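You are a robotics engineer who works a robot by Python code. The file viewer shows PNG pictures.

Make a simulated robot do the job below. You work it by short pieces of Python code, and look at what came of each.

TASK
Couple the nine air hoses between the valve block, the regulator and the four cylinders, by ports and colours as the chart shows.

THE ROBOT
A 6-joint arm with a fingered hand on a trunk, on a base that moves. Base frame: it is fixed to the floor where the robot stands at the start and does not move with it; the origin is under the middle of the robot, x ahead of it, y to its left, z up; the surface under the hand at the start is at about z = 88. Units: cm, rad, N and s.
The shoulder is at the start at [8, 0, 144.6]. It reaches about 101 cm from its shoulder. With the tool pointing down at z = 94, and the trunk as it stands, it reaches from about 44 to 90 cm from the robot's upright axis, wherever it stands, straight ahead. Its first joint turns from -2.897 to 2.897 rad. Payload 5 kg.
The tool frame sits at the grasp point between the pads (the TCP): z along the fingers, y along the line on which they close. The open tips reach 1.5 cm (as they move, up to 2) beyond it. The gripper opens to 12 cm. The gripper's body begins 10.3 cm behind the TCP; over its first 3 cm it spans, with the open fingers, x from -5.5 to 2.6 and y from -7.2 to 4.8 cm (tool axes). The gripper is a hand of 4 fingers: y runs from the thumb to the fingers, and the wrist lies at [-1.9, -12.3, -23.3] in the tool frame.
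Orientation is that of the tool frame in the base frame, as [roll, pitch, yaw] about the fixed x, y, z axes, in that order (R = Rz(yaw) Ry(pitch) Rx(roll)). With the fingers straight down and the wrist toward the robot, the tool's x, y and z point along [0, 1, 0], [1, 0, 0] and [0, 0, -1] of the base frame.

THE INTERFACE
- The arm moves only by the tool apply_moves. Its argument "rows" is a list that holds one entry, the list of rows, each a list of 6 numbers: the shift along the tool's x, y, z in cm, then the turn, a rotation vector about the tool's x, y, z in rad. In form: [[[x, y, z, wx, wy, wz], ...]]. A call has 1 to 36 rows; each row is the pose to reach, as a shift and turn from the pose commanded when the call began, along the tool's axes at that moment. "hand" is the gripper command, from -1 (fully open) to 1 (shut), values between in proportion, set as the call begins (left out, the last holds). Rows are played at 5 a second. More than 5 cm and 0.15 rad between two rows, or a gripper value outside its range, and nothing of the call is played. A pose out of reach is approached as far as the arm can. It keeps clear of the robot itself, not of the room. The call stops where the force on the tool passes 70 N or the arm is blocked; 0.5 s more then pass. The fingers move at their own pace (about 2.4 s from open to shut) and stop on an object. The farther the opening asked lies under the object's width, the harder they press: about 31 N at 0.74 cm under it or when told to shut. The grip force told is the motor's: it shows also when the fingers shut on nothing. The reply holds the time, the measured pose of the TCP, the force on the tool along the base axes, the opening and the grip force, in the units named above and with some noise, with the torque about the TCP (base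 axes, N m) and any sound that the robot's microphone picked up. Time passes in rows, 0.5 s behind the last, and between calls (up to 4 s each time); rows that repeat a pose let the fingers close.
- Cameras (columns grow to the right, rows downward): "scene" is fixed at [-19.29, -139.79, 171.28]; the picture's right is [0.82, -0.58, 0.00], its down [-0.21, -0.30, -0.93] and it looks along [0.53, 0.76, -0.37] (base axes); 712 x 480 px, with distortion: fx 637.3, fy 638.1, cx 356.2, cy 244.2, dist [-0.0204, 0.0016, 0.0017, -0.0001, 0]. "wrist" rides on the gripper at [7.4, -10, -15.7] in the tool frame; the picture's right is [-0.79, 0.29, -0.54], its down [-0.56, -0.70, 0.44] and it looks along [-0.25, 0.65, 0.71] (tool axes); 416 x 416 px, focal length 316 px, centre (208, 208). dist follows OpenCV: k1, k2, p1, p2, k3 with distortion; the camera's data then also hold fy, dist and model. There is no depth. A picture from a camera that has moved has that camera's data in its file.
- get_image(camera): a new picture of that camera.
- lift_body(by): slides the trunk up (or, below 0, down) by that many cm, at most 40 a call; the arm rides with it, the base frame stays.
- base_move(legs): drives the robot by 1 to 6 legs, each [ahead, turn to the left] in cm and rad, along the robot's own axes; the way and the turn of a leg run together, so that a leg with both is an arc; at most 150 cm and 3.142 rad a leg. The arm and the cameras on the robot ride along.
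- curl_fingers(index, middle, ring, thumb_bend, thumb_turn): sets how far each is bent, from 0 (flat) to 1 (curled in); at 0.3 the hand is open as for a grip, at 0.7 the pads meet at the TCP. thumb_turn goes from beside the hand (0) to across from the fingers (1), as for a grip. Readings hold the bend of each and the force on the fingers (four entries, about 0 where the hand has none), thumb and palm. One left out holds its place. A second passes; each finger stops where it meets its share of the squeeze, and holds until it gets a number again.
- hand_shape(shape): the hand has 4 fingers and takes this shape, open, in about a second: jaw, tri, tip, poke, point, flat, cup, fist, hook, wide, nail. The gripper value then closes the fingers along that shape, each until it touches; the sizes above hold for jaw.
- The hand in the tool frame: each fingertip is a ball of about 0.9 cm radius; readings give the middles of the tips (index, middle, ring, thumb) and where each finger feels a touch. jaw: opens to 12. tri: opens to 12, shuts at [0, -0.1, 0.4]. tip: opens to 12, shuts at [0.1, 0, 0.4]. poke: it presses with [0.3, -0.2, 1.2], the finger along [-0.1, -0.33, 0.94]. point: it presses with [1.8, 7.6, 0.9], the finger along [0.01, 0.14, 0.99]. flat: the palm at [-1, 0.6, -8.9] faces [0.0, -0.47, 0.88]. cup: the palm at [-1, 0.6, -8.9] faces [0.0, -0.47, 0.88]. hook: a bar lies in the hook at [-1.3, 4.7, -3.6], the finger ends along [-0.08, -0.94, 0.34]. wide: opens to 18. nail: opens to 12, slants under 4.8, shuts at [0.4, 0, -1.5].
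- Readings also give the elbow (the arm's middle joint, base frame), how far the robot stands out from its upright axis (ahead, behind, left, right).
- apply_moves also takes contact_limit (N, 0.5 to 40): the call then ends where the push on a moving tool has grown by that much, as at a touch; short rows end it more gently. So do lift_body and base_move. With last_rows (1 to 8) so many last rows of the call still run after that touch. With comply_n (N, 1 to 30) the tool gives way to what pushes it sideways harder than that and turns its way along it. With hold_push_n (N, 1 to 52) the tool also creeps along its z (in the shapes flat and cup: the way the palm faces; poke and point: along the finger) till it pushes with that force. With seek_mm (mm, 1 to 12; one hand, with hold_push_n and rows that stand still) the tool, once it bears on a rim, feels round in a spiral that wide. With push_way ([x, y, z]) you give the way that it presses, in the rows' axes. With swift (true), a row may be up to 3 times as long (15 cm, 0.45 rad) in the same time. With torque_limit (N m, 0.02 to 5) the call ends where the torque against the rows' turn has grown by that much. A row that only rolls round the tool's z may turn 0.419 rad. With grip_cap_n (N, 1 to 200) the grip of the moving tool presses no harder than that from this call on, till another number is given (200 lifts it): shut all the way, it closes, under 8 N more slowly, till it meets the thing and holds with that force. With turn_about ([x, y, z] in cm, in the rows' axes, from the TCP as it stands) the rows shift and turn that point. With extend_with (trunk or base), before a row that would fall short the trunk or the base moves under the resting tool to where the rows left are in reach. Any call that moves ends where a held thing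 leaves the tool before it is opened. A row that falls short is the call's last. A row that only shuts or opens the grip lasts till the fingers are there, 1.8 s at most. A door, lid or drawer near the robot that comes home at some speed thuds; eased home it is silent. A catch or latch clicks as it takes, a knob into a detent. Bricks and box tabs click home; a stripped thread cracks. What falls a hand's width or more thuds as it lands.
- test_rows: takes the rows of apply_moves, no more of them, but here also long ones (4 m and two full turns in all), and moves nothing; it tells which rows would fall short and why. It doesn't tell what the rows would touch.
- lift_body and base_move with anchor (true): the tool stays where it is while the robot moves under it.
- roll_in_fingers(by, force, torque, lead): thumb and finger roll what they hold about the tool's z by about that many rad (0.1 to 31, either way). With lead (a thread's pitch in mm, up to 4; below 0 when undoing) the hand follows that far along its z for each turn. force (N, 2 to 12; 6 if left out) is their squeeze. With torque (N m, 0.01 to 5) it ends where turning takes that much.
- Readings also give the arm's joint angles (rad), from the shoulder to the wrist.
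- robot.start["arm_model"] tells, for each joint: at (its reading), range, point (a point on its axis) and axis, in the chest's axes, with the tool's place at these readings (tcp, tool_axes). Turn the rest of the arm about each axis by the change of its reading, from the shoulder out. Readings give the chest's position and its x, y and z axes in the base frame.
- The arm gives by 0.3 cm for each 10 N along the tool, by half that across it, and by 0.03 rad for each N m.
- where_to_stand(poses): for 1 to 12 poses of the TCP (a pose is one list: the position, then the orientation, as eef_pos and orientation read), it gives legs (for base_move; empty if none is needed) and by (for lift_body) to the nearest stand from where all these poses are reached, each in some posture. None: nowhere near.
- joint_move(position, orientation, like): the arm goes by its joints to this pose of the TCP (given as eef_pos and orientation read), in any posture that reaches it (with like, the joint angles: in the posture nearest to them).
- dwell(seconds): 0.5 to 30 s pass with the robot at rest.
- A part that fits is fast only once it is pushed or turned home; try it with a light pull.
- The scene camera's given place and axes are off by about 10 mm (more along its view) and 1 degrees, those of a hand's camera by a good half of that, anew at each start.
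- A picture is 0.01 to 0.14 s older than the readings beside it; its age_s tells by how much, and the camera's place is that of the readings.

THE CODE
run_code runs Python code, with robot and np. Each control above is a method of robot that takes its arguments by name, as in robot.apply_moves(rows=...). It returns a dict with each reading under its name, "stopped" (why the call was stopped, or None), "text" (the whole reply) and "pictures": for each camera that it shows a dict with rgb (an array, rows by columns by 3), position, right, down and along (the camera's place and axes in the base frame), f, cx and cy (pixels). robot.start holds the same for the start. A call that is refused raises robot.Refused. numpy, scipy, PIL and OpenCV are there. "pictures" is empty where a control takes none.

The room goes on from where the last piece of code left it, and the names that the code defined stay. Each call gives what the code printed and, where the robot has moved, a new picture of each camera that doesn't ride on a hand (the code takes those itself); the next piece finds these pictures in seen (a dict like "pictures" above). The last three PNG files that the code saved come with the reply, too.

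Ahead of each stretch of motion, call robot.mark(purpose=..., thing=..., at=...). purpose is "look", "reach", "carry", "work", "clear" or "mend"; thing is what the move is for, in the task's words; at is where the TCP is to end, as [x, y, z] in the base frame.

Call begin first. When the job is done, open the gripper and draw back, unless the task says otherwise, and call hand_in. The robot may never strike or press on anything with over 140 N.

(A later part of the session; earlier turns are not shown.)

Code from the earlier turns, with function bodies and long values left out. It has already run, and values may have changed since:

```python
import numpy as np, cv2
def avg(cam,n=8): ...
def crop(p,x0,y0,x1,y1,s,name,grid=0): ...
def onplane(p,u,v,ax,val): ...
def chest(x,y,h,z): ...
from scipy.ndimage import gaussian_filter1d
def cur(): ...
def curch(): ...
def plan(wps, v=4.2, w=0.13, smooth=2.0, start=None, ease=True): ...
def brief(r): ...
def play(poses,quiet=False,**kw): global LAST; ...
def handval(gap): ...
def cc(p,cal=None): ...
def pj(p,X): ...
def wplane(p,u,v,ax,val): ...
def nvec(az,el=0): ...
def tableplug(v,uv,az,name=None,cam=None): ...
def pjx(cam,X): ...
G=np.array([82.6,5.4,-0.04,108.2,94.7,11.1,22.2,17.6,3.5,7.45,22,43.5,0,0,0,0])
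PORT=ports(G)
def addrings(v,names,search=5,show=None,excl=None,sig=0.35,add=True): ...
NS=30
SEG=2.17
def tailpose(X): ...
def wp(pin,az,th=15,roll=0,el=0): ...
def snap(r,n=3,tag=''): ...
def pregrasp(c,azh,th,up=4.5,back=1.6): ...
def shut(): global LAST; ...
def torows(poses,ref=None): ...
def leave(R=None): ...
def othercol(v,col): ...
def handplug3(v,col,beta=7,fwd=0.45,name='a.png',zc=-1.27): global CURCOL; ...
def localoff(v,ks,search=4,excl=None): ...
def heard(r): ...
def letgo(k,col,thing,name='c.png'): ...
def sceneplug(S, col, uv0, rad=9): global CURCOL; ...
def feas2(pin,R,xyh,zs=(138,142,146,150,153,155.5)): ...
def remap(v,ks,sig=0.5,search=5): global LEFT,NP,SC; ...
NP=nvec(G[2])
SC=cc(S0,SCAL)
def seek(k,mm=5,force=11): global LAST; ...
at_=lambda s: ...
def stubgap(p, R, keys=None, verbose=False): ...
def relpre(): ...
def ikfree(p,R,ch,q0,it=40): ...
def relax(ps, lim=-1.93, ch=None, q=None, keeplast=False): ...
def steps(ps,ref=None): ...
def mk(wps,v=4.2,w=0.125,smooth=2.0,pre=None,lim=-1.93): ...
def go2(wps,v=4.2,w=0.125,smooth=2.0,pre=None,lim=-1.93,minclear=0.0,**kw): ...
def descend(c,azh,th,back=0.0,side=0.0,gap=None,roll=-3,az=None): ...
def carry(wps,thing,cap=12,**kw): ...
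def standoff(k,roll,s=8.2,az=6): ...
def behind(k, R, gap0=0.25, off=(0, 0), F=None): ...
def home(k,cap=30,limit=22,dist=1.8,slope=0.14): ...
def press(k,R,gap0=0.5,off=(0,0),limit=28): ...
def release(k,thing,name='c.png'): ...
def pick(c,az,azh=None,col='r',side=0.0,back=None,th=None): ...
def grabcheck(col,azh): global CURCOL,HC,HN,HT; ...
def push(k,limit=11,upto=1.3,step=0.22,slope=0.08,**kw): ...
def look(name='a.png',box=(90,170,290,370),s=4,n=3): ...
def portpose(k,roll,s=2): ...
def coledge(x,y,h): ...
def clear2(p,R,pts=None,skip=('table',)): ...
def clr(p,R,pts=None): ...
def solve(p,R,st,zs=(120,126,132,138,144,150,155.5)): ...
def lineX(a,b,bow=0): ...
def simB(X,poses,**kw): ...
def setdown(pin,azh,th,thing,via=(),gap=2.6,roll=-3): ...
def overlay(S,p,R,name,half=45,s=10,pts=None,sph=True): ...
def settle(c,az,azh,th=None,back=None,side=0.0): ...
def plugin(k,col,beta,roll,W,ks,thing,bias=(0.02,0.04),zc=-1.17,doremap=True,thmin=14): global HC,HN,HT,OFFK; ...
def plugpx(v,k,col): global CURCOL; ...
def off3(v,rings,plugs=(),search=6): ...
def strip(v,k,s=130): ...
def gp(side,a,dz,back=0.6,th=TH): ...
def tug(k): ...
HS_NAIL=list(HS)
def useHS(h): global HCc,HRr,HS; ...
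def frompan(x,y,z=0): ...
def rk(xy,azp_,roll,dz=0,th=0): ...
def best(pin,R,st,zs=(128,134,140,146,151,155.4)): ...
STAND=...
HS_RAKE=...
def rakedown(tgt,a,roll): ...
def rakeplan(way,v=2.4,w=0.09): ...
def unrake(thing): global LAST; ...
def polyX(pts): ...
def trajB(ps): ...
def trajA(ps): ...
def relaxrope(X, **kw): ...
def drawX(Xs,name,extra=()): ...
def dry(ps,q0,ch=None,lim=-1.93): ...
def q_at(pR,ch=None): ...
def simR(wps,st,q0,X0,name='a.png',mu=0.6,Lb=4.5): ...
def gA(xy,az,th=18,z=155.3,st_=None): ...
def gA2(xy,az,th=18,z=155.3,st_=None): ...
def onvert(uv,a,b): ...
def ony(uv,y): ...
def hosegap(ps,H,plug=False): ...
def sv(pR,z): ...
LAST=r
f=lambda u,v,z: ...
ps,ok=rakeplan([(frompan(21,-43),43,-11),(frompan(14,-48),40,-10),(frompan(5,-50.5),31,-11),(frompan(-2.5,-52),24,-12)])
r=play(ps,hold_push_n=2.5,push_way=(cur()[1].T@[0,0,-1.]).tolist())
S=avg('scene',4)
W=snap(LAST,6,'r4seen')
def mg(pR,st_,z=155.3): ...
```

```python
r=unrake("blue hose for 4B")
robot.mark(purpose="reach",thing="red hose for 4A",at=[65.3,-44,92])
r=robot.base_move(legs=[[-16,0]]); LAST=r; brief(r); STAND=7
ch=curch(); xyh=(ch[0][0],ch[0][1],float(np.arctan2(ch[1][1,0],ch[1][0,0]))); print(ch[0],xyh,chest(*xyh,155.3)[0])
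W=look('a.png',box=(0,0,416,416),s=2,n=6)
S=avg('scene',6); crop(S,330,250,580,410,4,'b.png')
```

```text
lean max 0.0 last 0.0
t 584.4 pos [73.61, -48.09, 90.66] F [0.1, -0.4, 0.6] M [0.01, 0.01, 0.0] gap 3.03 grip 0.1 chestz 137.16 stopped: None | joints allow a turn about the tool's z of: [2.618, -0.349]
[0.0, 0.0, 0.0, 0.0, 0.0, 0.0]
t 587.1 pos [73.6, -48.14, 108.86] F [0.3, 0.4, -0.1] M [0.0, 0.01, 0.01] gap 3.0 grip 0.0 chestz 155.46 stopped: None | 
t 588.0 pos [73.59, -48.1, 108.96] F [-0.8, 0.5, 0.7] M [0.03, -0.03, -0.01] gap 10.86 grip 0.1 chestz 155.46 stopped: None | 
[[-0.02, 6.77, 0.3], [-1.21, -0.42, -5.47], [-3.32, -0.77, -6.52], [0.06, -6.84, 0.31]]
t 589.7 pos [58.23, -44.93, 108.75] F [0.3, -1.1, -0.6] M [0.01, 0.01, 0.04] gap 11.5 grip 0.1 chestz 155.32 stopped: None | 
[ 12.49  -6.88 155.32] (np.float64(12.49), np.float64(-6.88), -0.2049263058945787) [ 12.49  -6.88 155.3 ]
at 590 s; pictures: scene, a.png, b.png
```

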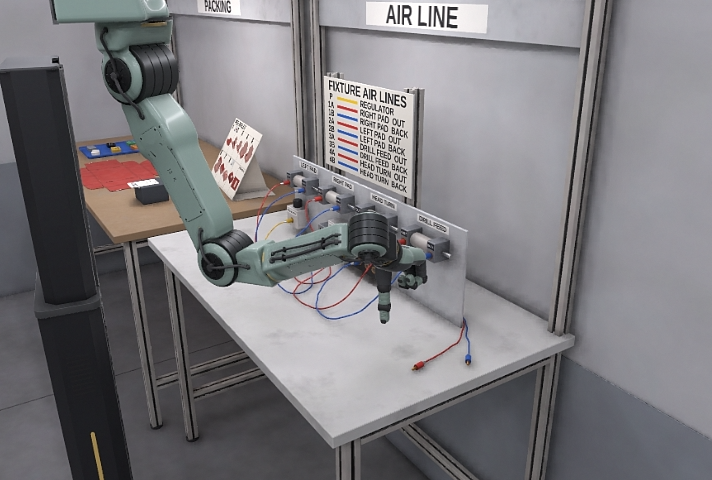

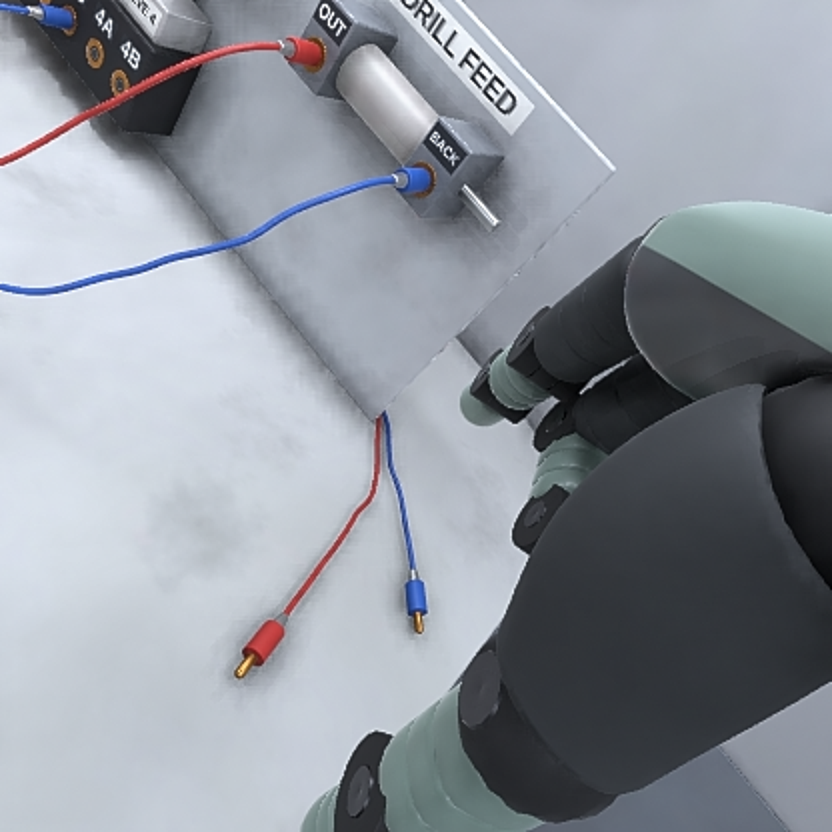

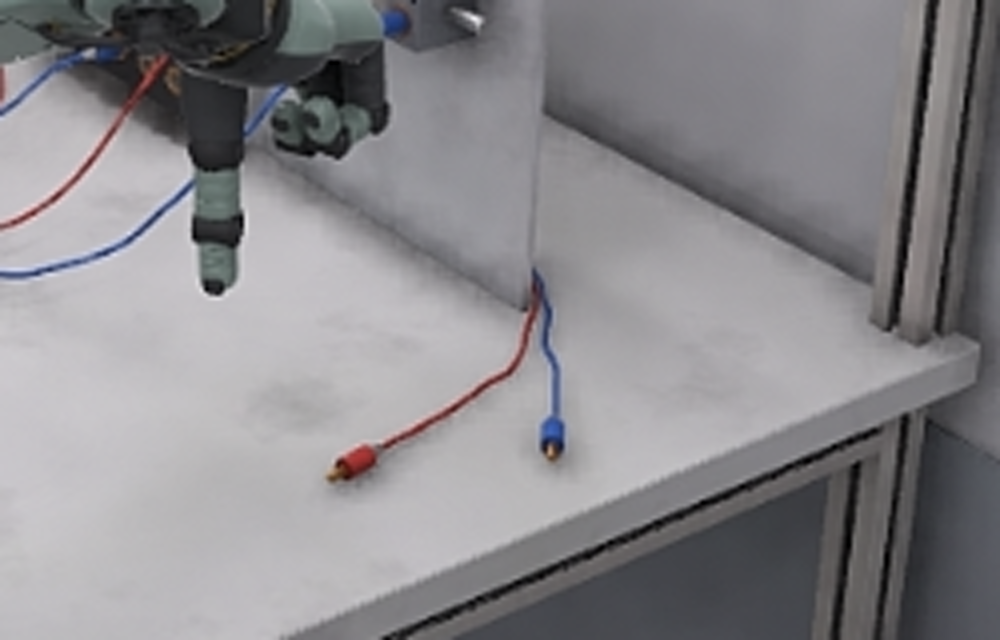

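```python
CURCOL='r'; cr2,azr2=tableplug(W,(132,321),-171,None); CURCOL='b'; cb2,azb2=tableplug(W,(208,298),-130,None)
addrings(W,['4A'],add=False)
cam=cc(W)
# triangulate hoses: wrist ray x scene curve
def tri_curve(wpts,spts):
    sp=np.vstack([np.linspace(a,b,20) for a,b in zip(np.array(spts[:-1],float),np.array(spts[1:],float))]); out=[]
    for uv in wpts:
        o=np.array(cam['position']); d=wplane(cam,*uv,2,80)-o; d/=np.linalg.norm(d); T=o+np.arange(15,70,0.1)[:,None]*d; T=T[(T[:,2]>88.2)&(T[:,0]<82)]
        D=np.linalg.norm(pjx(SC,T)[:,None]-sp[None],axis=2).min(1); out.append(T[D.argmin()])
    return np.array(out)
RED2=tri_curve([(u/2,v/2) for u,v in[(270,45),(210,55),(150,82),(80,120),(3,162)]],[(394,244),(385,249),(375,257),(360,276),(345,295),(332,304),(316,308)]); print(RED2.round(1))
BLU=tri_curve([(u/2,v/2) for u,v in[(385,182),(300,208),(245,240),(150,266),(50,291),(3,289)]],[(422,258),(412,264),(400,272),(392,284),(378,295),(360,311),(345,317),(332,319),(320,314)]); print(BLU.round(1))
crop(S,270,230,440,340,6,'a.png',grid=10)
```

```text
plug [ 65.26 -43.98  88.77] az -170.9 err 0.113
plug [ 76.44 -48.66  88.77] az -137.3 err 0.102
4A [47.24 26.29] d [1.13 1.75] amp [1.36] e 0.196 1.0
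[[ 80.2 -15.8 106.1]
 [ 75.6 -16.1 104.9]
 [ 71.6 -16.7 103.1]
 [ 68.2 -16.8 100.3]
 [ 64.7 -17.   97.7]]
[[ 79.3 -27.8 106.2]
 [ 73.  -27.5 104.2]
 [ 71.1 -26.8 101.4]
 [ 67.5 -25.   98.2]
 [ 64.6 -22.7  94.3]
 [ 63.5 -20.9  92.8]]
at 590 s; pictures: a.png
```

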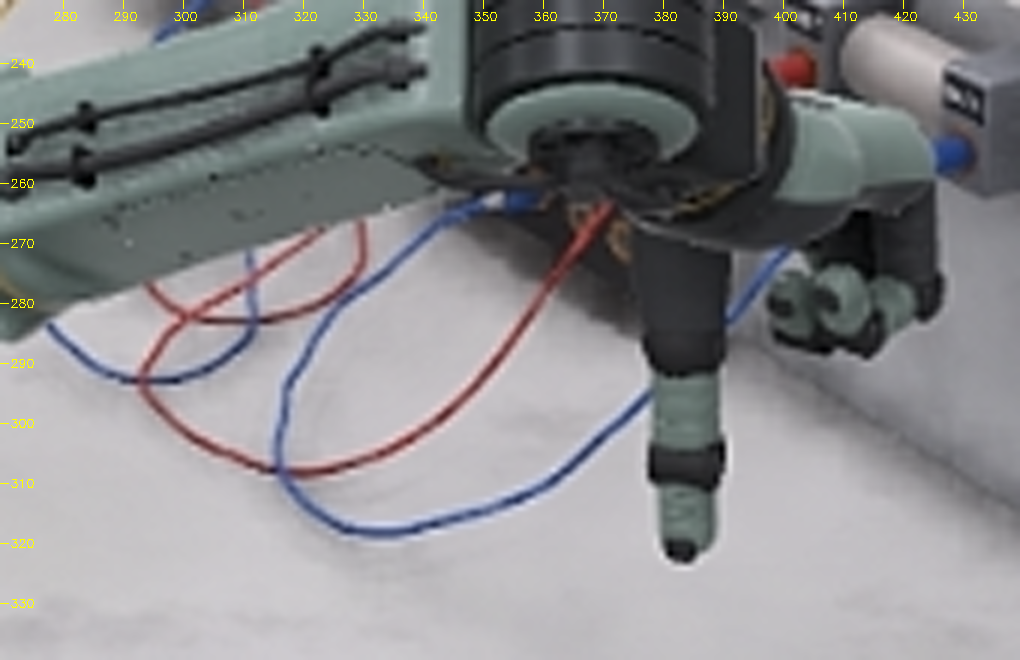

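```python
RED=np.vstack([[77.5,-17.1,106.7],RED2[2:],[61,-15,93],[59,-10,89]]); BLU=np.vstack([[77,-28.2,106.5],BLU[1:],[61,-14,89.5]])
pg=pregrasp(cr2,9,0,4.5,0)
ps,q=dry(plan([pg]),np.array(LAST['joint angles'])); print(hosegap(ps,BLU),hosegap(ps,RED))
robot.mark(purpose="reach",thing="red hose for 4A",at=list(pg[0]))
r=go2([pg],hand=handval(2.6),minclear=1)
W=snap(r,4,'r4pre'); CURCOL='r'; c,az=tableplug(W,pj(cc(W),cr2)[0],azr2,'a.png')
```

```text
lean max 0.0 last 0.0
n 16 err 0.0 margin 0.26 colgap 16.4 clr 8.9 elbow z 115.0 q3max 1.8 steps [1.23 0.12]
(3.7, 15.0, 'cam') (12.7, 14.5, 'cam')
lean max 0.0 last 0.0
check n=16 ikerr=0.000 jointmargin=(np.float64(0.26), 5, 0) maxstep=0.20 clear=(4.5, 'thumb1', 'table', 15) q=[ 0.3   0.21  0.    1.43 -0.57 -1.22  1.  ]
stub (2.8, 'DFb', 'hose', 'cam')
t 593.3 pos [64.72, -43.83, 92.38] F [-0.6, 0.0, 0.2] M [-0.02, 0.0, -0.01] gap 2.71 grip 0.0 chestz 155.28 stopped: None | joints allow a turn about the tool's z of: [1.396, -2.618]
plug [ 65.38 -43.9   88.77] az -170.5 err 0.127
at 593 s; pictures: scene, a.png
```

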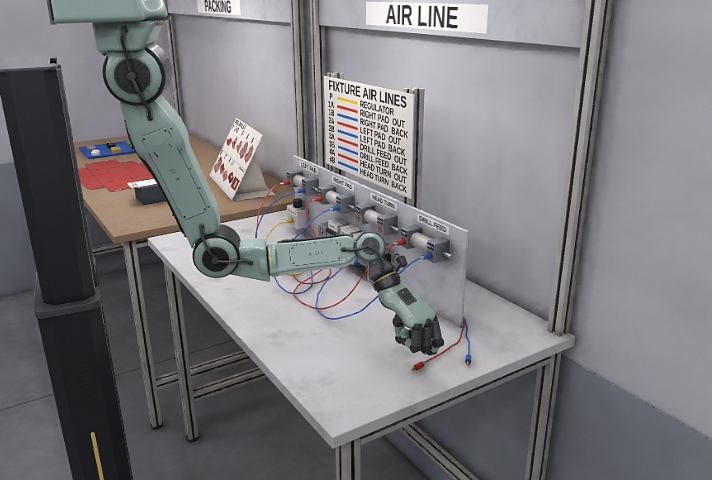

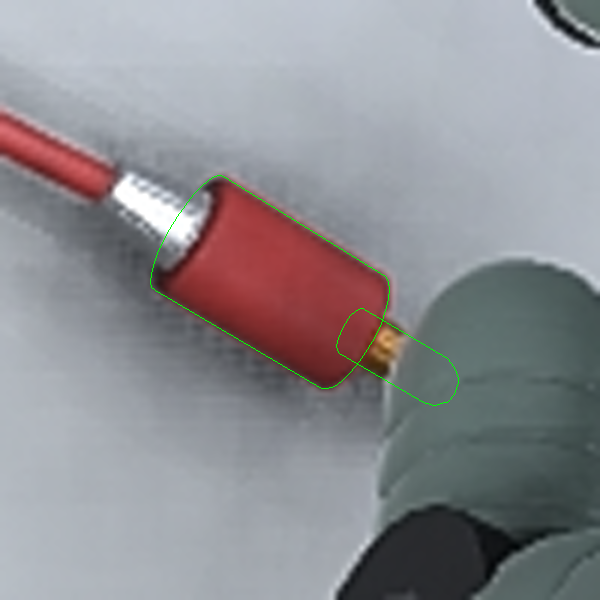

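```python
robot.mark(purpose="reach",thing="red hose for 4A",at=[c[0],c[1],87.4])
r=descend(c,az+180,0,back=-0.15)
if r['stopped'] and max(r['finger forces'])<6:
    r=shut()
W=look('b.png',s=3)
Xr=polyX([(66.5,-43.7),(74,-42.5),(79,-41.8),(86,-37.2),(90,-32),(95,-18),(99,0),(101,20)])
p,R=cur(); qn=np.array(LAST['joint angles'])
wps=[(p+[0,0,3.5],R),wp([58,-46,95],15,0,-3),wp([41,-51,104],40,0,-3),wp([15,-55,110],65,0,-3)]
ps0,q1=dry(plan(wps),qn); KW=dict(Lb=9,tailm=10,dt=0.002); X1,t=ropesim2(Xr,trajB(ps0),**KW); print(tailpose(X1))
wps=[wp([36,-42,108],115,0,-3),wp([46,-28,101],145,0,-3),wp([55,-26,93.5],152,0,-3),wp([61,-31,90.3],150,0,-3)]
ps,q=dry(plan(wps,start=ps0[-1]),q1); X2,t=ropesim2(X1,trajB(ps),**KW); Y=relaxrope(X2,**KW); print('far',tailpose(Y),'near',tailpose(Y[::-1]),hosegap(ps,BLU))
drawX([X1,X2,Y,RED,BLU],'a.png',[p for p,R in ps0+ps])
```

```text
lean max 0.0 last 0.0
check n=10 ikerr=0.000 jointmargin=(np.float64(0.81), 5, 0) maxstep=0.04 clear=(-0.5, 'thumb1', 'table', 9) q=[ 0.3   0.24  0.    1.24 -0.61 -1.08  1.08]
t 596.5 pos [65.2, -43.87, 87.41] F [0.5, -0.9, 2.0] M [0.01, 0.01, -0.02] gap 2.71 grip 0.0 chestz 155.28 stopped: stopped in row 10: the force on the tool changed by as much as was asked; the commanded pose now lies on the row's line, as far along as the tool got | touch: [-, -, -, [0.3, -2.4, -0.72]] ; joints allow a turn about the tool's z of: [1.047, -2.269] ; stopped in row 10: the force on the tool changed by as much as was asked; the commanded pose now lies on the row's line, as far along as the tool got
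tips [ 65.79 -46.24  88.87] [ 65.08 -41.7   88.86] want [ 65.52 -43.87  88.98]
t 599.2 pos [65.22, -43.91, 87.36] F [0.7, 0.5, 3.5] M [0.07, -0.04, 0.02] gap 0.86 grip 4.6 chestz 155.28 stopped: None | mean force: [-0.83, 0.21, 4.39] ; touch: [[0.69, 0.47, -1.28], -, -, [0.34, -1.06, -1.32]] ; joints allow a turn about the tool's z of: [1.047, -2.269]
[[0.53, 1.14, -1.47], [-1.12, -0.34, -6.86], [-3.25, -0.61, -7.65], [0.35, -1.72, -1.75]] [5.6, 0.1, 0.0, 0.0, 6.0, 0.0]
lean max 0.02 last 0.02
n 16 err 0.0 margin 0.08 colgap 11.1 clr 8.9 elbow z 114.5 q3max 2.04 steps [3.96 0.09]
(array([ 69.2, -40.2,  88.3]), 10)
lean max 0.28 last 0.0
n 18 err 0.0 margin 0.08 colgap 11.5 clr 15.2 elbow z 114.4 q3max 2.11 steps [4.05 0.13]
far (array([ 69.5, -40.1,  88.3]), 8) near (array([ 60.3, -30.1,  88.3]), -21) (1.9, 16.0, 'indexP')
at 599 s; pictures: scene, b.png, a.png
```

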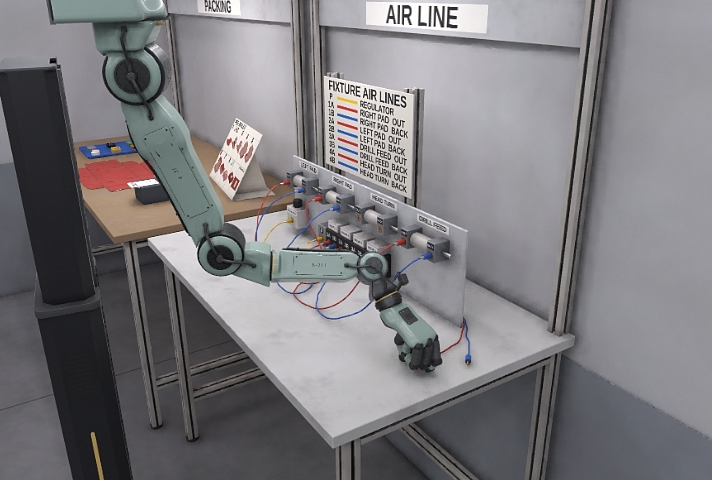

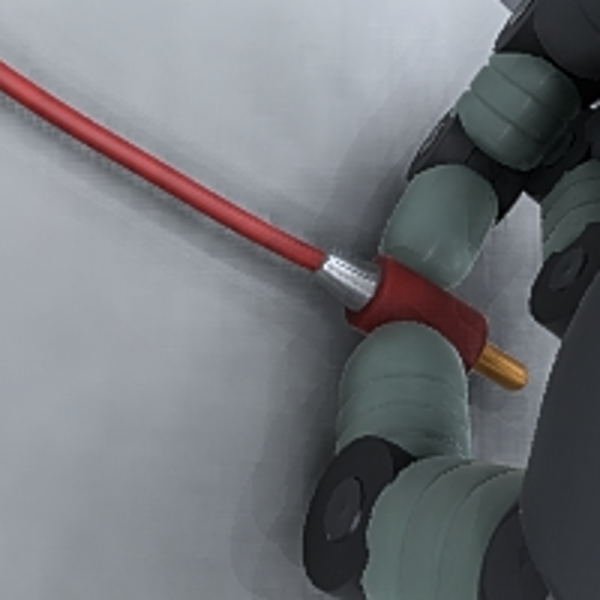

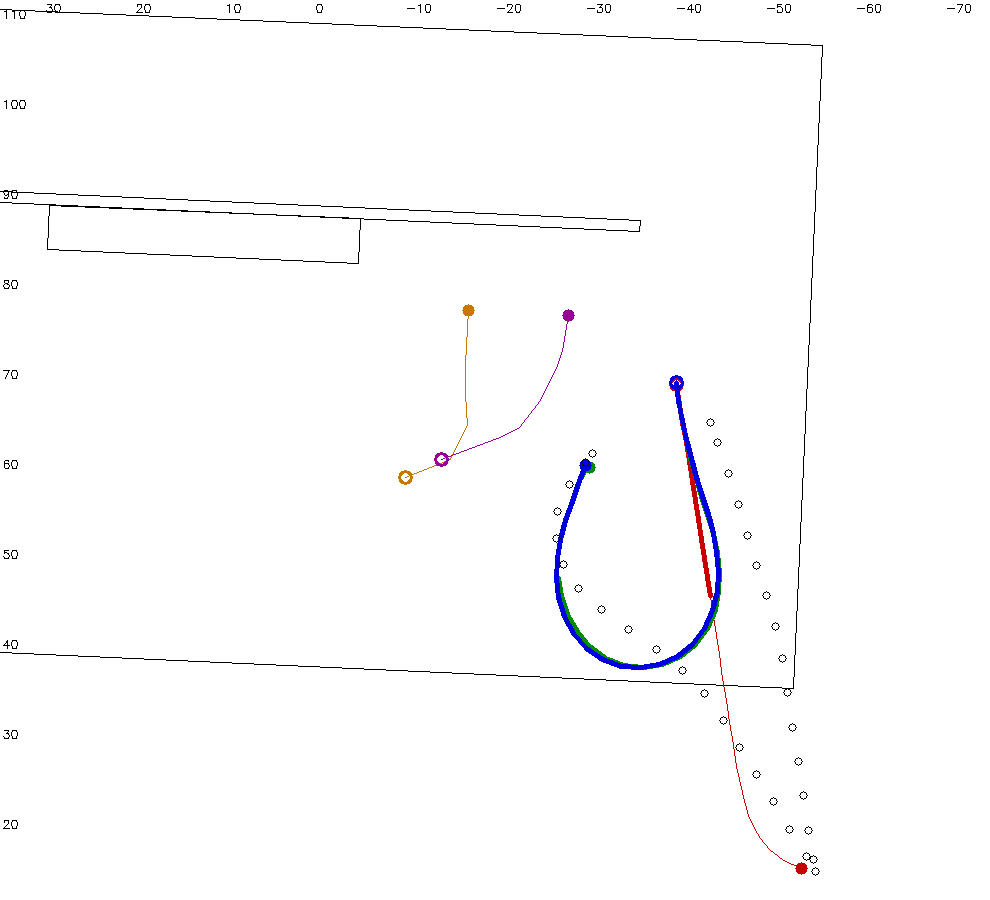

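```python
r=carry([wp([58,-46,95],15,0,-3),wp([42,-50.5,103],38,0,-3)],"red hose for 4A")
S=avg('scene',6); crop(S,330,240,600,420,4,'a.png')
```

```text
lean max 0.0 last 0.0
check n=10 ikerr=0.000 jointmargin=(np.float64(0.56), 3, 9) maxstep=0.22 clear=(0.5, 'thumb1', 'table', 0) q=[ 1.02 -0.03  0.    2.01  0.21 -1.31 -0.3 ]
stub (1.7, 'DFb', 'hose', 'cam')
t 601.6 pos [41.88, -51.1, 101.63] F [0.6, -0.4, -0.9] M [0.03, 0.0, 0.04] gap 0.55 grip 11.8 chestz 155.28 stopped: None | touch: [[0.56, 0.44, -1.26], -, -, [0.26, -0.91, -1.42]] ; joints allow a turn about the tool's z of: [1.745, -1.571]
at 602 s; pictures: scene, a.png
```

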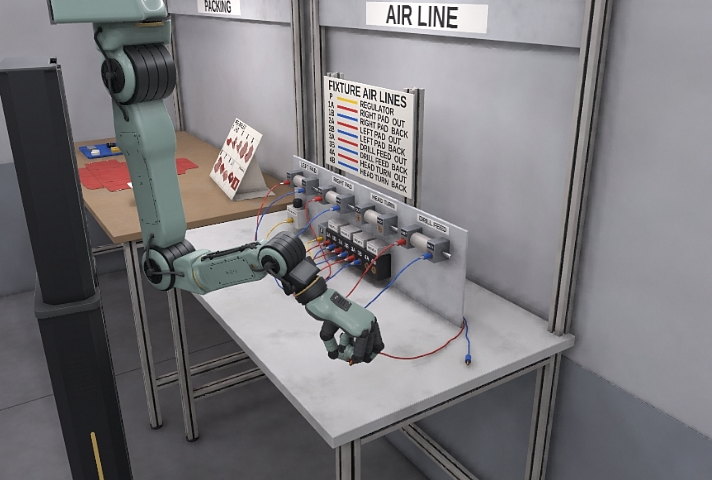

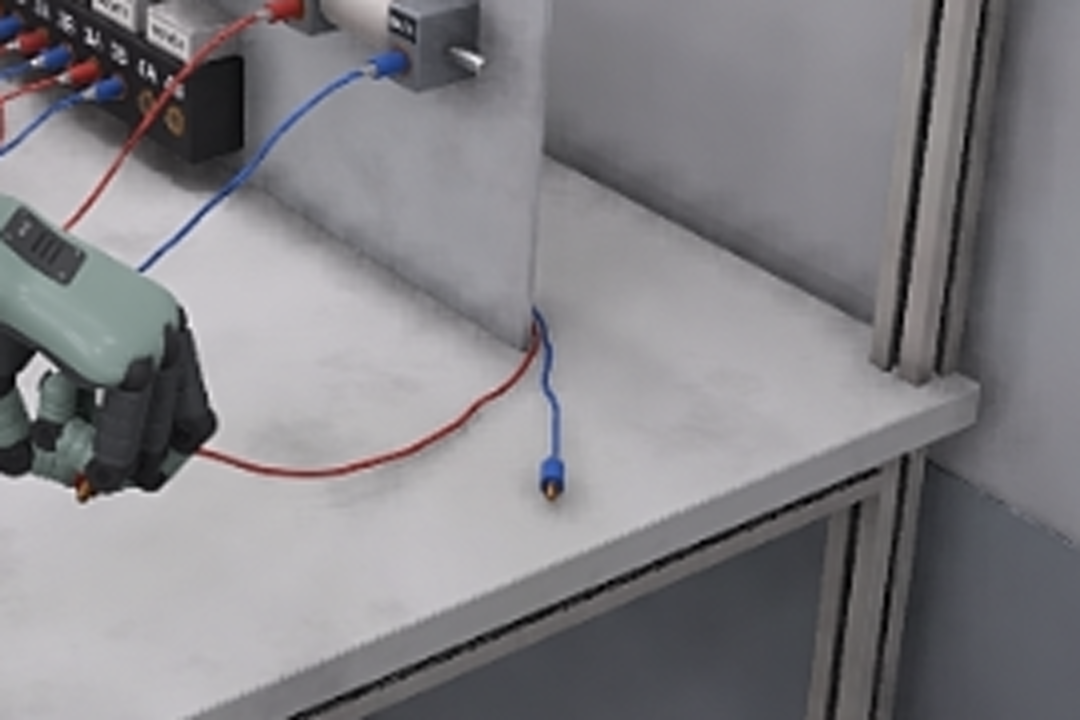

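```python
wps=[wp([16,-55,110],64,0,-3)]
robot.mark(purpose="carry",thing="red hose for 4A",at=list(wps[-1][0]))
r=go2(wps,v=2.4,contact_limit=5)
S=avg('scene',6); crop(S,270,240,600,460,3,'a.png')
```

```text
lean max 0.0 last 0.0
check n=13 ikerr=0.000 jointmargin=(np.float64(0.08), 5, 12) maxstep=0.10 clear=(14.6, 'thumb1', 'table', 0) q=[ 1.74  0.28  0.    1.83  0.75 -1.93 -1.15]
stub (34.6, 'DFb', 'hose', 'cam')
t 613.4 pos [16.39, -55.64, 108.9] F [0.5, 0.1, -0.7] M [0.01, -0.03, 0.02] gap 0.61 grip 11.9 chestz 155.28 stopped: None | touch: [[0.35, 0.42, -1.2], -, -, [0.39, -0.82, -1.42]] ; joints allow a turn about the tool's z of: [2.443, -0.175]
at 614 s; pictures: scene, a.png
```

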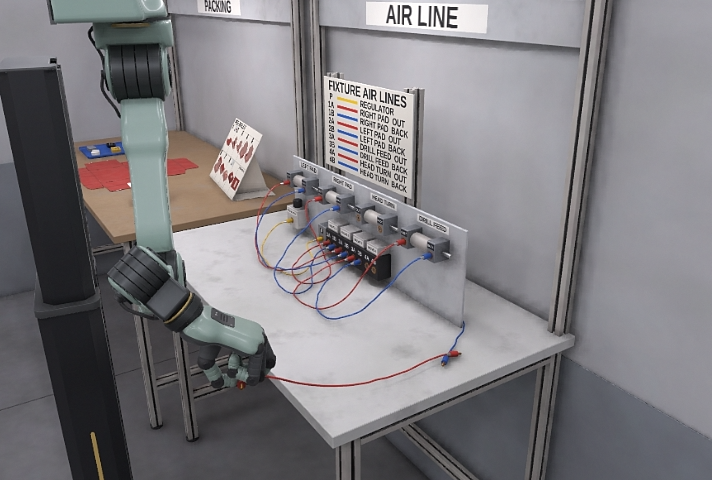

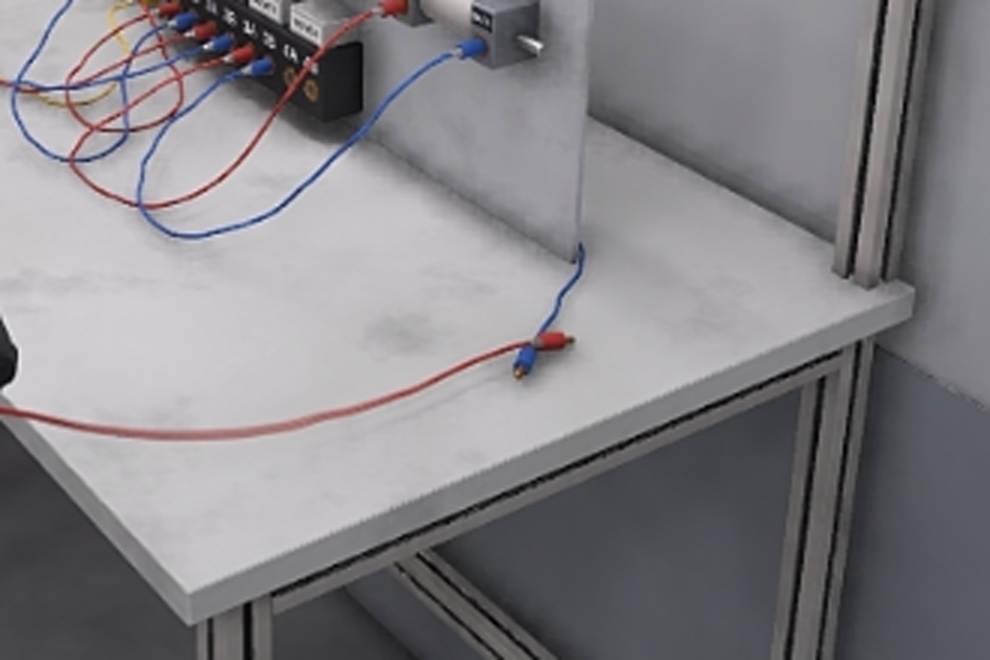

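```python
S=avg('scene',16); crop(S,425,315,480,375,16,'a.png')
W=look('b.png',box=(0,0,416,416),s=2,n=2)
print(sceneplug(S,'r',(454,353.5)),sceneplug(S,'b',(445,360)))
print(robot.dwell.__doc__ if False else LAST['wrist_force'])
```

```text
scene plug [ 75.23 -45.19] az -27 cost 6.3
scene plug [ 71.87 -45.8 ] az -144 cost 6.8
(array([ 75.23, -45.19,  88.77]), np.float64(-26.702815126111318)) (array([ 71.87, -45.8 ,  88.77]), np.float64(-143.63241386106682))
[0.5, 0.1, -0.7]
at 615 s; pictures: a.png, b.png
```

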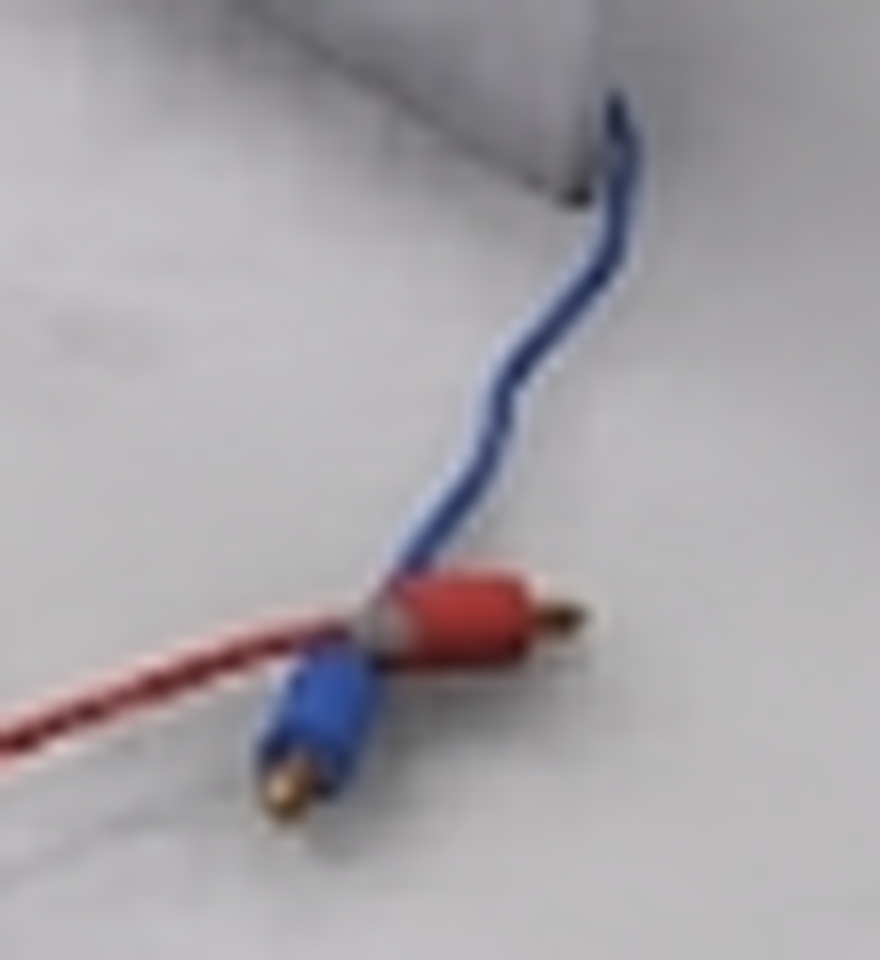

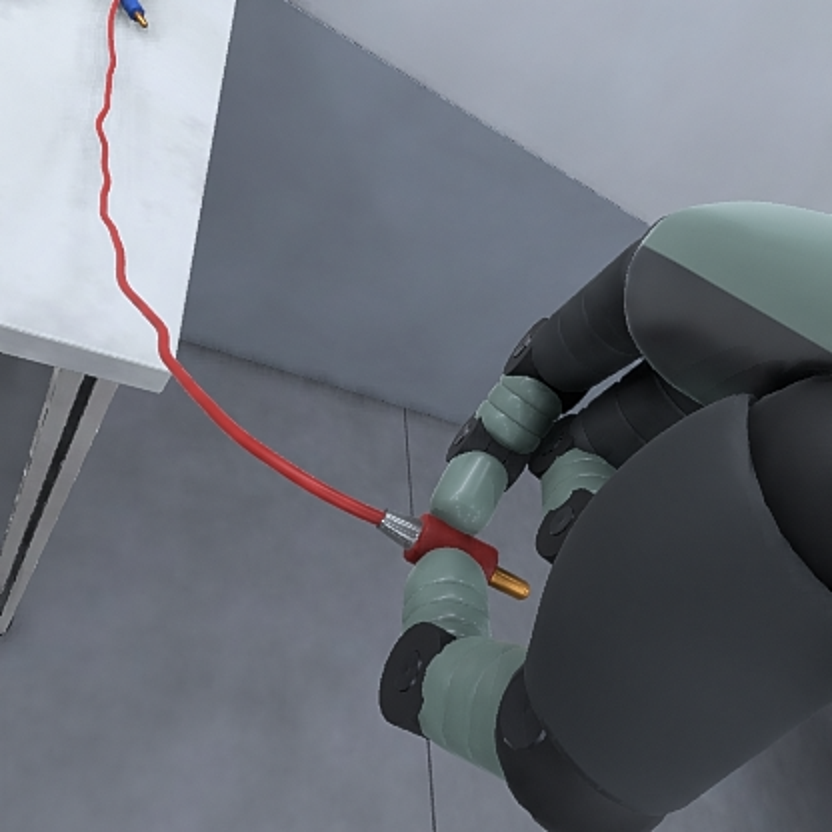

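```python
qn=np.array(LAST['joint angles'])
Xc=X1.copy(); Xc+=np.outer(np.linspace(0,1,31),np.r_[np.array([73.5,-44.5])-X1[-1,:2],0])
for tgt,a,roll,el in(((20,-55,126),40,-20,-15),((26,-55,134),30,-35,-25),((33,-56,140),25,-45,-35),((40,-56,144),25,-55,-35)):
    ps,q=dry(plan([wp(tgt,a,0,roll,el)]),qn); X,t=ropesim2(Xc,trajB(ps),Lb=9,tailm=12,dt=0.002)
    print(tgt,q,tailpose(X),'z near tail',X[-5:,2].round(1),robot.test_rows(rows=[torows(ps)])['text'][:60])
```

```text
lean max 0.0 last 0.0
n 6 err 0.0 margin 0.1 colgap 11.5 clr 59.6 elbow z 116.0 q3max 2.4 steps [3.49 0.11]
(20, -55, 126) [ 1.7   0.18  0.    2.4   0.71 -1.72 -0.73] (array([  7.4, -49.6,  88.3]), 133) z near tail [88.3 88.3 88.3 88.3 88.3] every row is in reach
fingertips at the last pose, as now be
lean max 0.0 last 0.0
n 8 err 0.077 margin 0.0 colgap 11.6 clr 57.0 elbow z 115.4 q3max 2.57 steps [3.89 0.12]
(26, -55, 134) [ 1.48  0.13  0.    2.57  0.48 -1.5  -0.65] (array([  8.4, -49.1,  88.3]), 151) z near tail [88.3 88.3 88.3 88.3 88.3] would fall short: row 7, 8 (row 7: joint 3 at its end (1 is 
lean max 0.0 last 0.0
n 10 err 0.159 margin 0.0 colgap 11.7 clr 53.9 elbow z 115.6 q3max 2.57 steps [4.   0.12]
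(33, -56, 140) [ 1.18  0.18  0.    2.57  0.17 -1.38 -0.67] (array([  9. , -49.3,  88.3]), 168) z near tail [90.7 89.9 89.3 88.8 88.3] would fall short: row 8, 9, 10 (row 8: joint 3 at its end (1
lean max 0.0 last 0.0
n 12 err 0.096 margin 0.0 colgap 11.7 clr 51.2 elbow z 115.6 q3max 2.57 steps [3.93 0.1 ]
(40, -56, 144) [ 1.02  0.22  0.    2.57  0.11 -1.24 -0.65] (array([ 20. , -51. ,  88.3]), 176) z near tail [92.2 91.1 90.  89.1 88.3] would fall short: row 9, 10, 11, 12 (row 9: joint 3 at its e
at 615 s; pictures: scene
```

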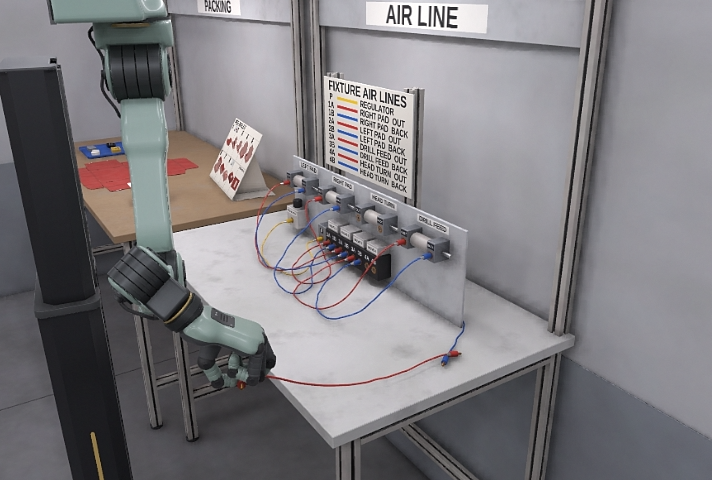

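```python
wps=[wp([21,-57,128],40,0,-22,-15)]
ps,q=dry(plan(wps),qn)
robot.mark(purpose="mend",thing="red plug hooked on the blue hose",at=list(wps[-1][0]))
r=go2(wps,v=2.6)
S=avg('scene',12); crop(S,400,310,480,390,11,'a.png')
```

```text
lean max 0.0 last 0.0
n 6 err 0.0 margin 0.1 colgap 11.5 clr 59.9 elbow z 116.6 q3max 2.37 steps [3.98 0.12]
lean max 0.0 last 0.0
check n=9 ikerr=0.000 jointmargin=(np.float64(0.09), 5, 0) maxstep=0.08 clear=(27.9, 'indexD', 'table', 0) q=[ 1.67  0.24  0.    2.37  0.71 -1.71 -0.7 ]
stub (57.6, 'DFb', 'hose', 'indexP')
t 617.2 pos [20.99, -58.06, 127.12] F [0.2, -0.9, 0.3] M [0.02, 0.0, 0.02] gap 0.61 grip 11.4 chestz 155.28 stopped: None | touch: [[0.36, 0.45, -1.19], -, -, [0.39, -0.77, -1.43]] ; joints allow a turn about the tool's z of: [1.92, -0.524]
at 617 s; pictures: scene, a.png
```

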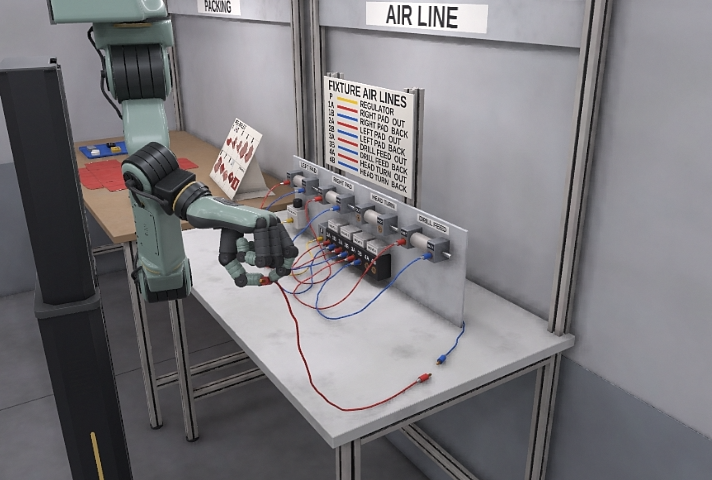

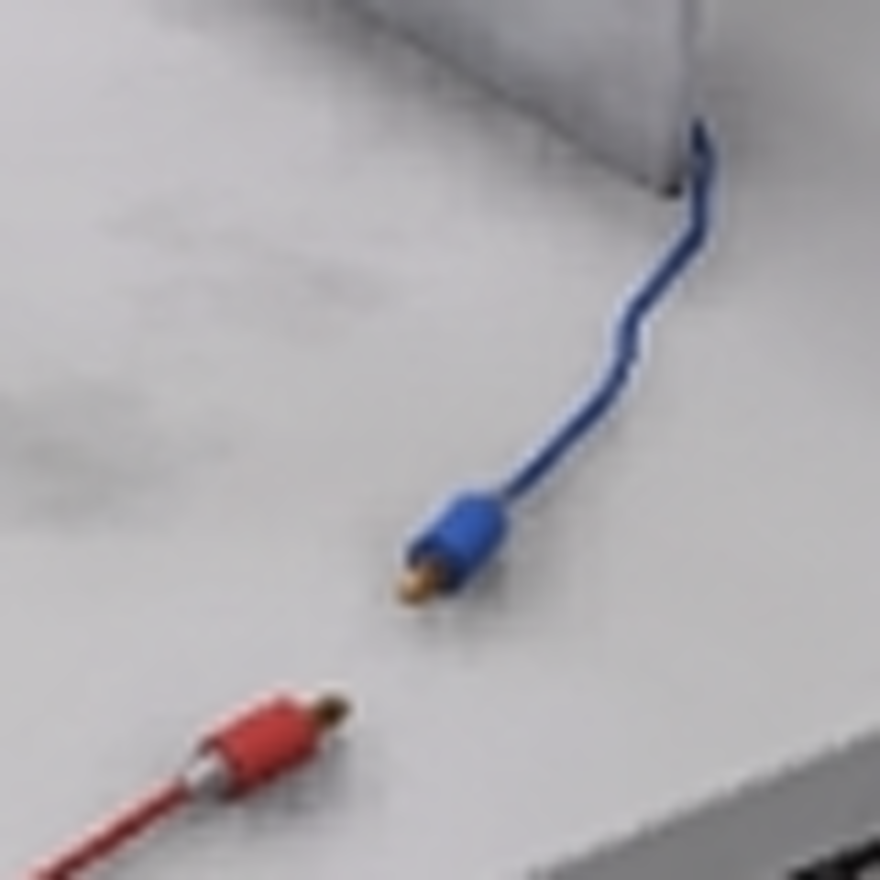

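```python
cf,azf=sceneplug(S,'r',(425,377)); cb2,azb2=sceneplug(S,'b',(441,359.5))
p,R=cur(); qn=np.array(LAST['joint angles']); h0,n0=trajB([(p,R)])[0]
a=cf-1.1*nvec(np.radians(azf)); a[2]=88.3
sp=[(283,291),(293,312),(301,345),(312,380),(326,400),(346,409),(365,407),(390,397),(410,386)]
P3=np.array([h0]+[onvert(uv,h0,a) for uv in sp[:6]]+[onplane(SC,*uv,2,88.3) for uv in sp[6:]]+[a]); P3[:,2]=np.maximum(P3[:,2],88.3); print(P3.round(1))
L=np.r_[0,np.cumsum(np.linalg.norm(np.diff(P3,axis=0),axis=1))]; print('len',L[-1])
def resamp(P3):
    D=np.vstack([np.linspace(a,b,200) for a,b in zip(P3[:-1],P3[1:])]); D=gaussian_filter1d(D,40,axis=0,mode='nearest'); e=D[-1]-D[-150]; D=np.vstack([D,D[-1]+np.linspace(0,8,200)[:,None]*e/np.linalg.norm(e)]); X=[D[0]]
    for d in D:
        if np.linalg.norm(d-X[-1])>=SEG and len(X)<=NS: X.append(X[-1]+(d-X[-1])/np.linalg.norm(d-X[-1])*SEG)
    return np.array(X)
Xc=resamp(P3); print(Xc.shape,Xc[-1])
Xs=[]
for wps in([wp([33,-45,120],90,0,-18,-5),wp([44,-30,106],135,0,-5),wp([53,-25,95],150,0,-3),wp([60,-29,90.3],152,0,-3)],):
    ps,q=dry(plan(wps),qn); X=Xc; n=len(ps)
    for a_,b_ in((0,n//3),(n//3,2*n//3),(2*n//3,n)):
        X,t=ropesim2(X,trajB(ps[a_:b_]),settle=0 if b_<n else 0.6,**KW); Xs.append(X)
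    Y=relaxrope(X,**KW); Xs.append(Y); print('far',tailpose(Y),'near',tailpose(Y[::-1]),hosegap(ps,BLU))
drawX([Xc]+Xs+[RED,BLU],'a.png',[p for p,R in ps])
```

```text
scene plug [ 62.94 -48.55] az 5 cost 5.4
scene plug [ 71.57 -45.1 ] az -157 cost 5.8
[[ 21.8 -56.3 127.7]
 [ 25.2 -55.7 124.3]
 [ 27.  -55.3 119.7]
 [ 28.4 -55.1 112.7]
 [ 30.5 -54.7 104.5]
 [ 33.6 -54.1  98.5]
 [ 38.7 -53.1  93.6]
 [ 46.3 -48.9  88.3]
 [ 52.7 -49.2  88.3]
 [ 58.8 -48.6  88.3]
 [ 61.8 -48.6  88.3]]
len 65.09708593655878
(31, 3) [ 62.72 -48.66  88.3 ]
lean max 0.26 last 0.0
n 21 err 0.0 margin 0.07 colgap 12.5 clr 16.2 elbow z 114.4 q3max 2.36 steps [3.95 0.14]
far (array([ 62.8, -48.6,  88.3]), 11) near (array([ 59.3, -28. ,  88.3]), -12) (1.3, 20.0, 'indexP')
at 617 s; pictures: a.png
```

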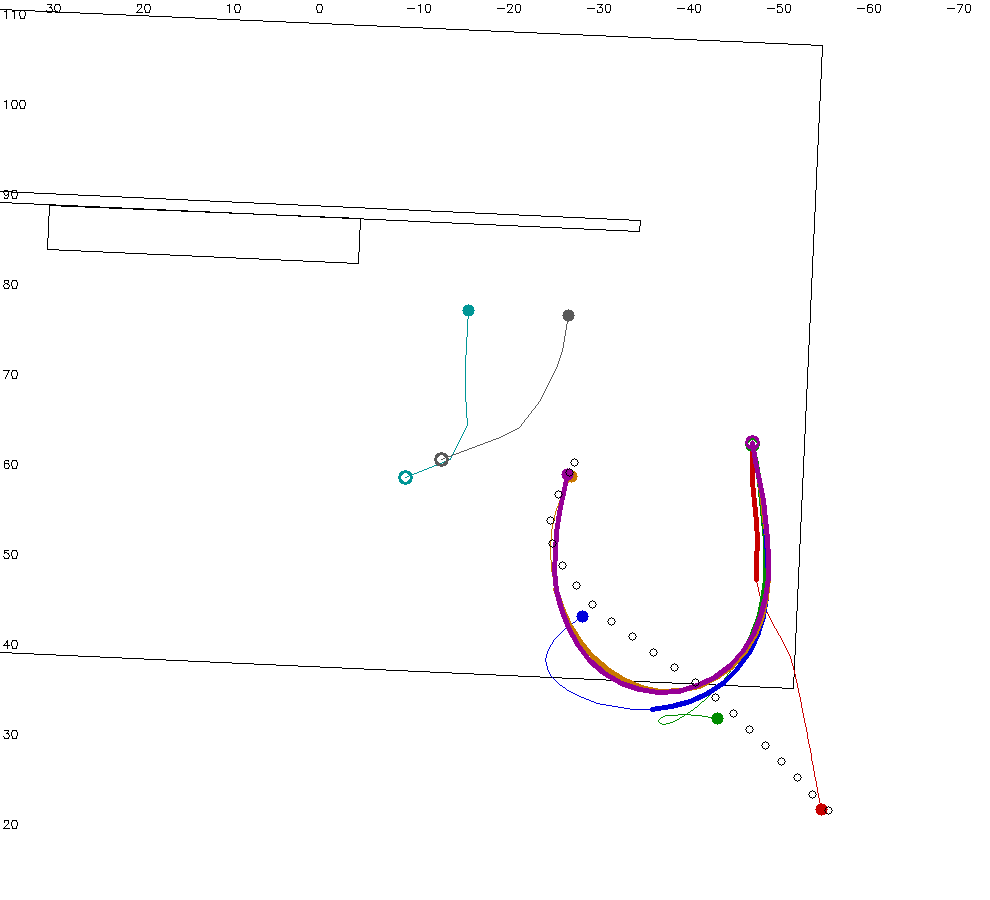

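```python
via=[wp([36,-46,123],88,0,-20,-5),wp([48,-29,108],135,0,-8),wp([54,-26,96],150,0,-3)]
ps,q=dry(plan(via+[wp([59,-30,90.3],152,0,-3)]),qn); print(hosegap(ps,BLU))
r=setdown([59,-30],152,0,"red hose for 4A",via=via)
S=avg('scene',6); crop(S,270,240,600,460,3,'a.png')
W=look('b.png',box=(0,0,416,416),s=2)
```

```text
lean max 0.21 last 0.0
n 20 err 0.0 margin 0.07 colgap 12.6 clr 17.1 elbow z 114.4 q3max 2.37 steps [4.04 0.14]
(2.7, 19.0, 'indexP')
lean max 0.21 last 0.0
check n=21 ikerr=0.000 jointmargin=(np.float64(0.07), 5, 9) maxstep=0.18 clear=(1.0, 'thumb1', 'table', 20) q=[ 0.57  0.29  0.    1.21  0.67 -1.7  -1.84]
stub (7.7, 'DFb', 'hose', 'palm2')
t 621.9 pos [59.41, -29.95, 88.05] F [0.0, 0.2, 0.1] M [0.04, 0.02, -0.01] gap 0.6 grip 12.1 chestz 155.28 stopped: None | touch: [[0.39, 0.38, -1.2], -, -, [0.42, -0.81, -1.23]] ; joints allow a turn about the tool's z of: [4.538, -1.396]
t 623.2 pos [59.25, -30.1, 87.78] F [0.1, -0.8, -0.4] M [0.01, -0.04, -0.02] gap 0.62 grip 12.2 chestz 155.28 stopped: stopped in row 4: the force on the tool changed by as much as was asked; the commanded pose now lies on the row's line, as far along as the tool got | touch: [[0.47, 0.32, -1.32], -, -, [0.41, -0.84, -1.28]] ; joints allow a turn about the tool's z of: [4.538, -1.396] ; stopped in row 4: the force on the tool changed by as much as was asked; the commanded pose now lies on the row's line, as far along as the tool got
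lean max 0.0 last 0.0
t 625.7 pos [59.34, -29.85, 91.59] F [0.1, 0.3, -0.6] M [-0.02, 0.02, 0.01] gap 2.77 grip 0.1 chestz 155.28 stopped: None | joints allow a turn about the tool's z of: [3.665, -0.698]
at 626 s; pictures: scene, a.png, b.png
```

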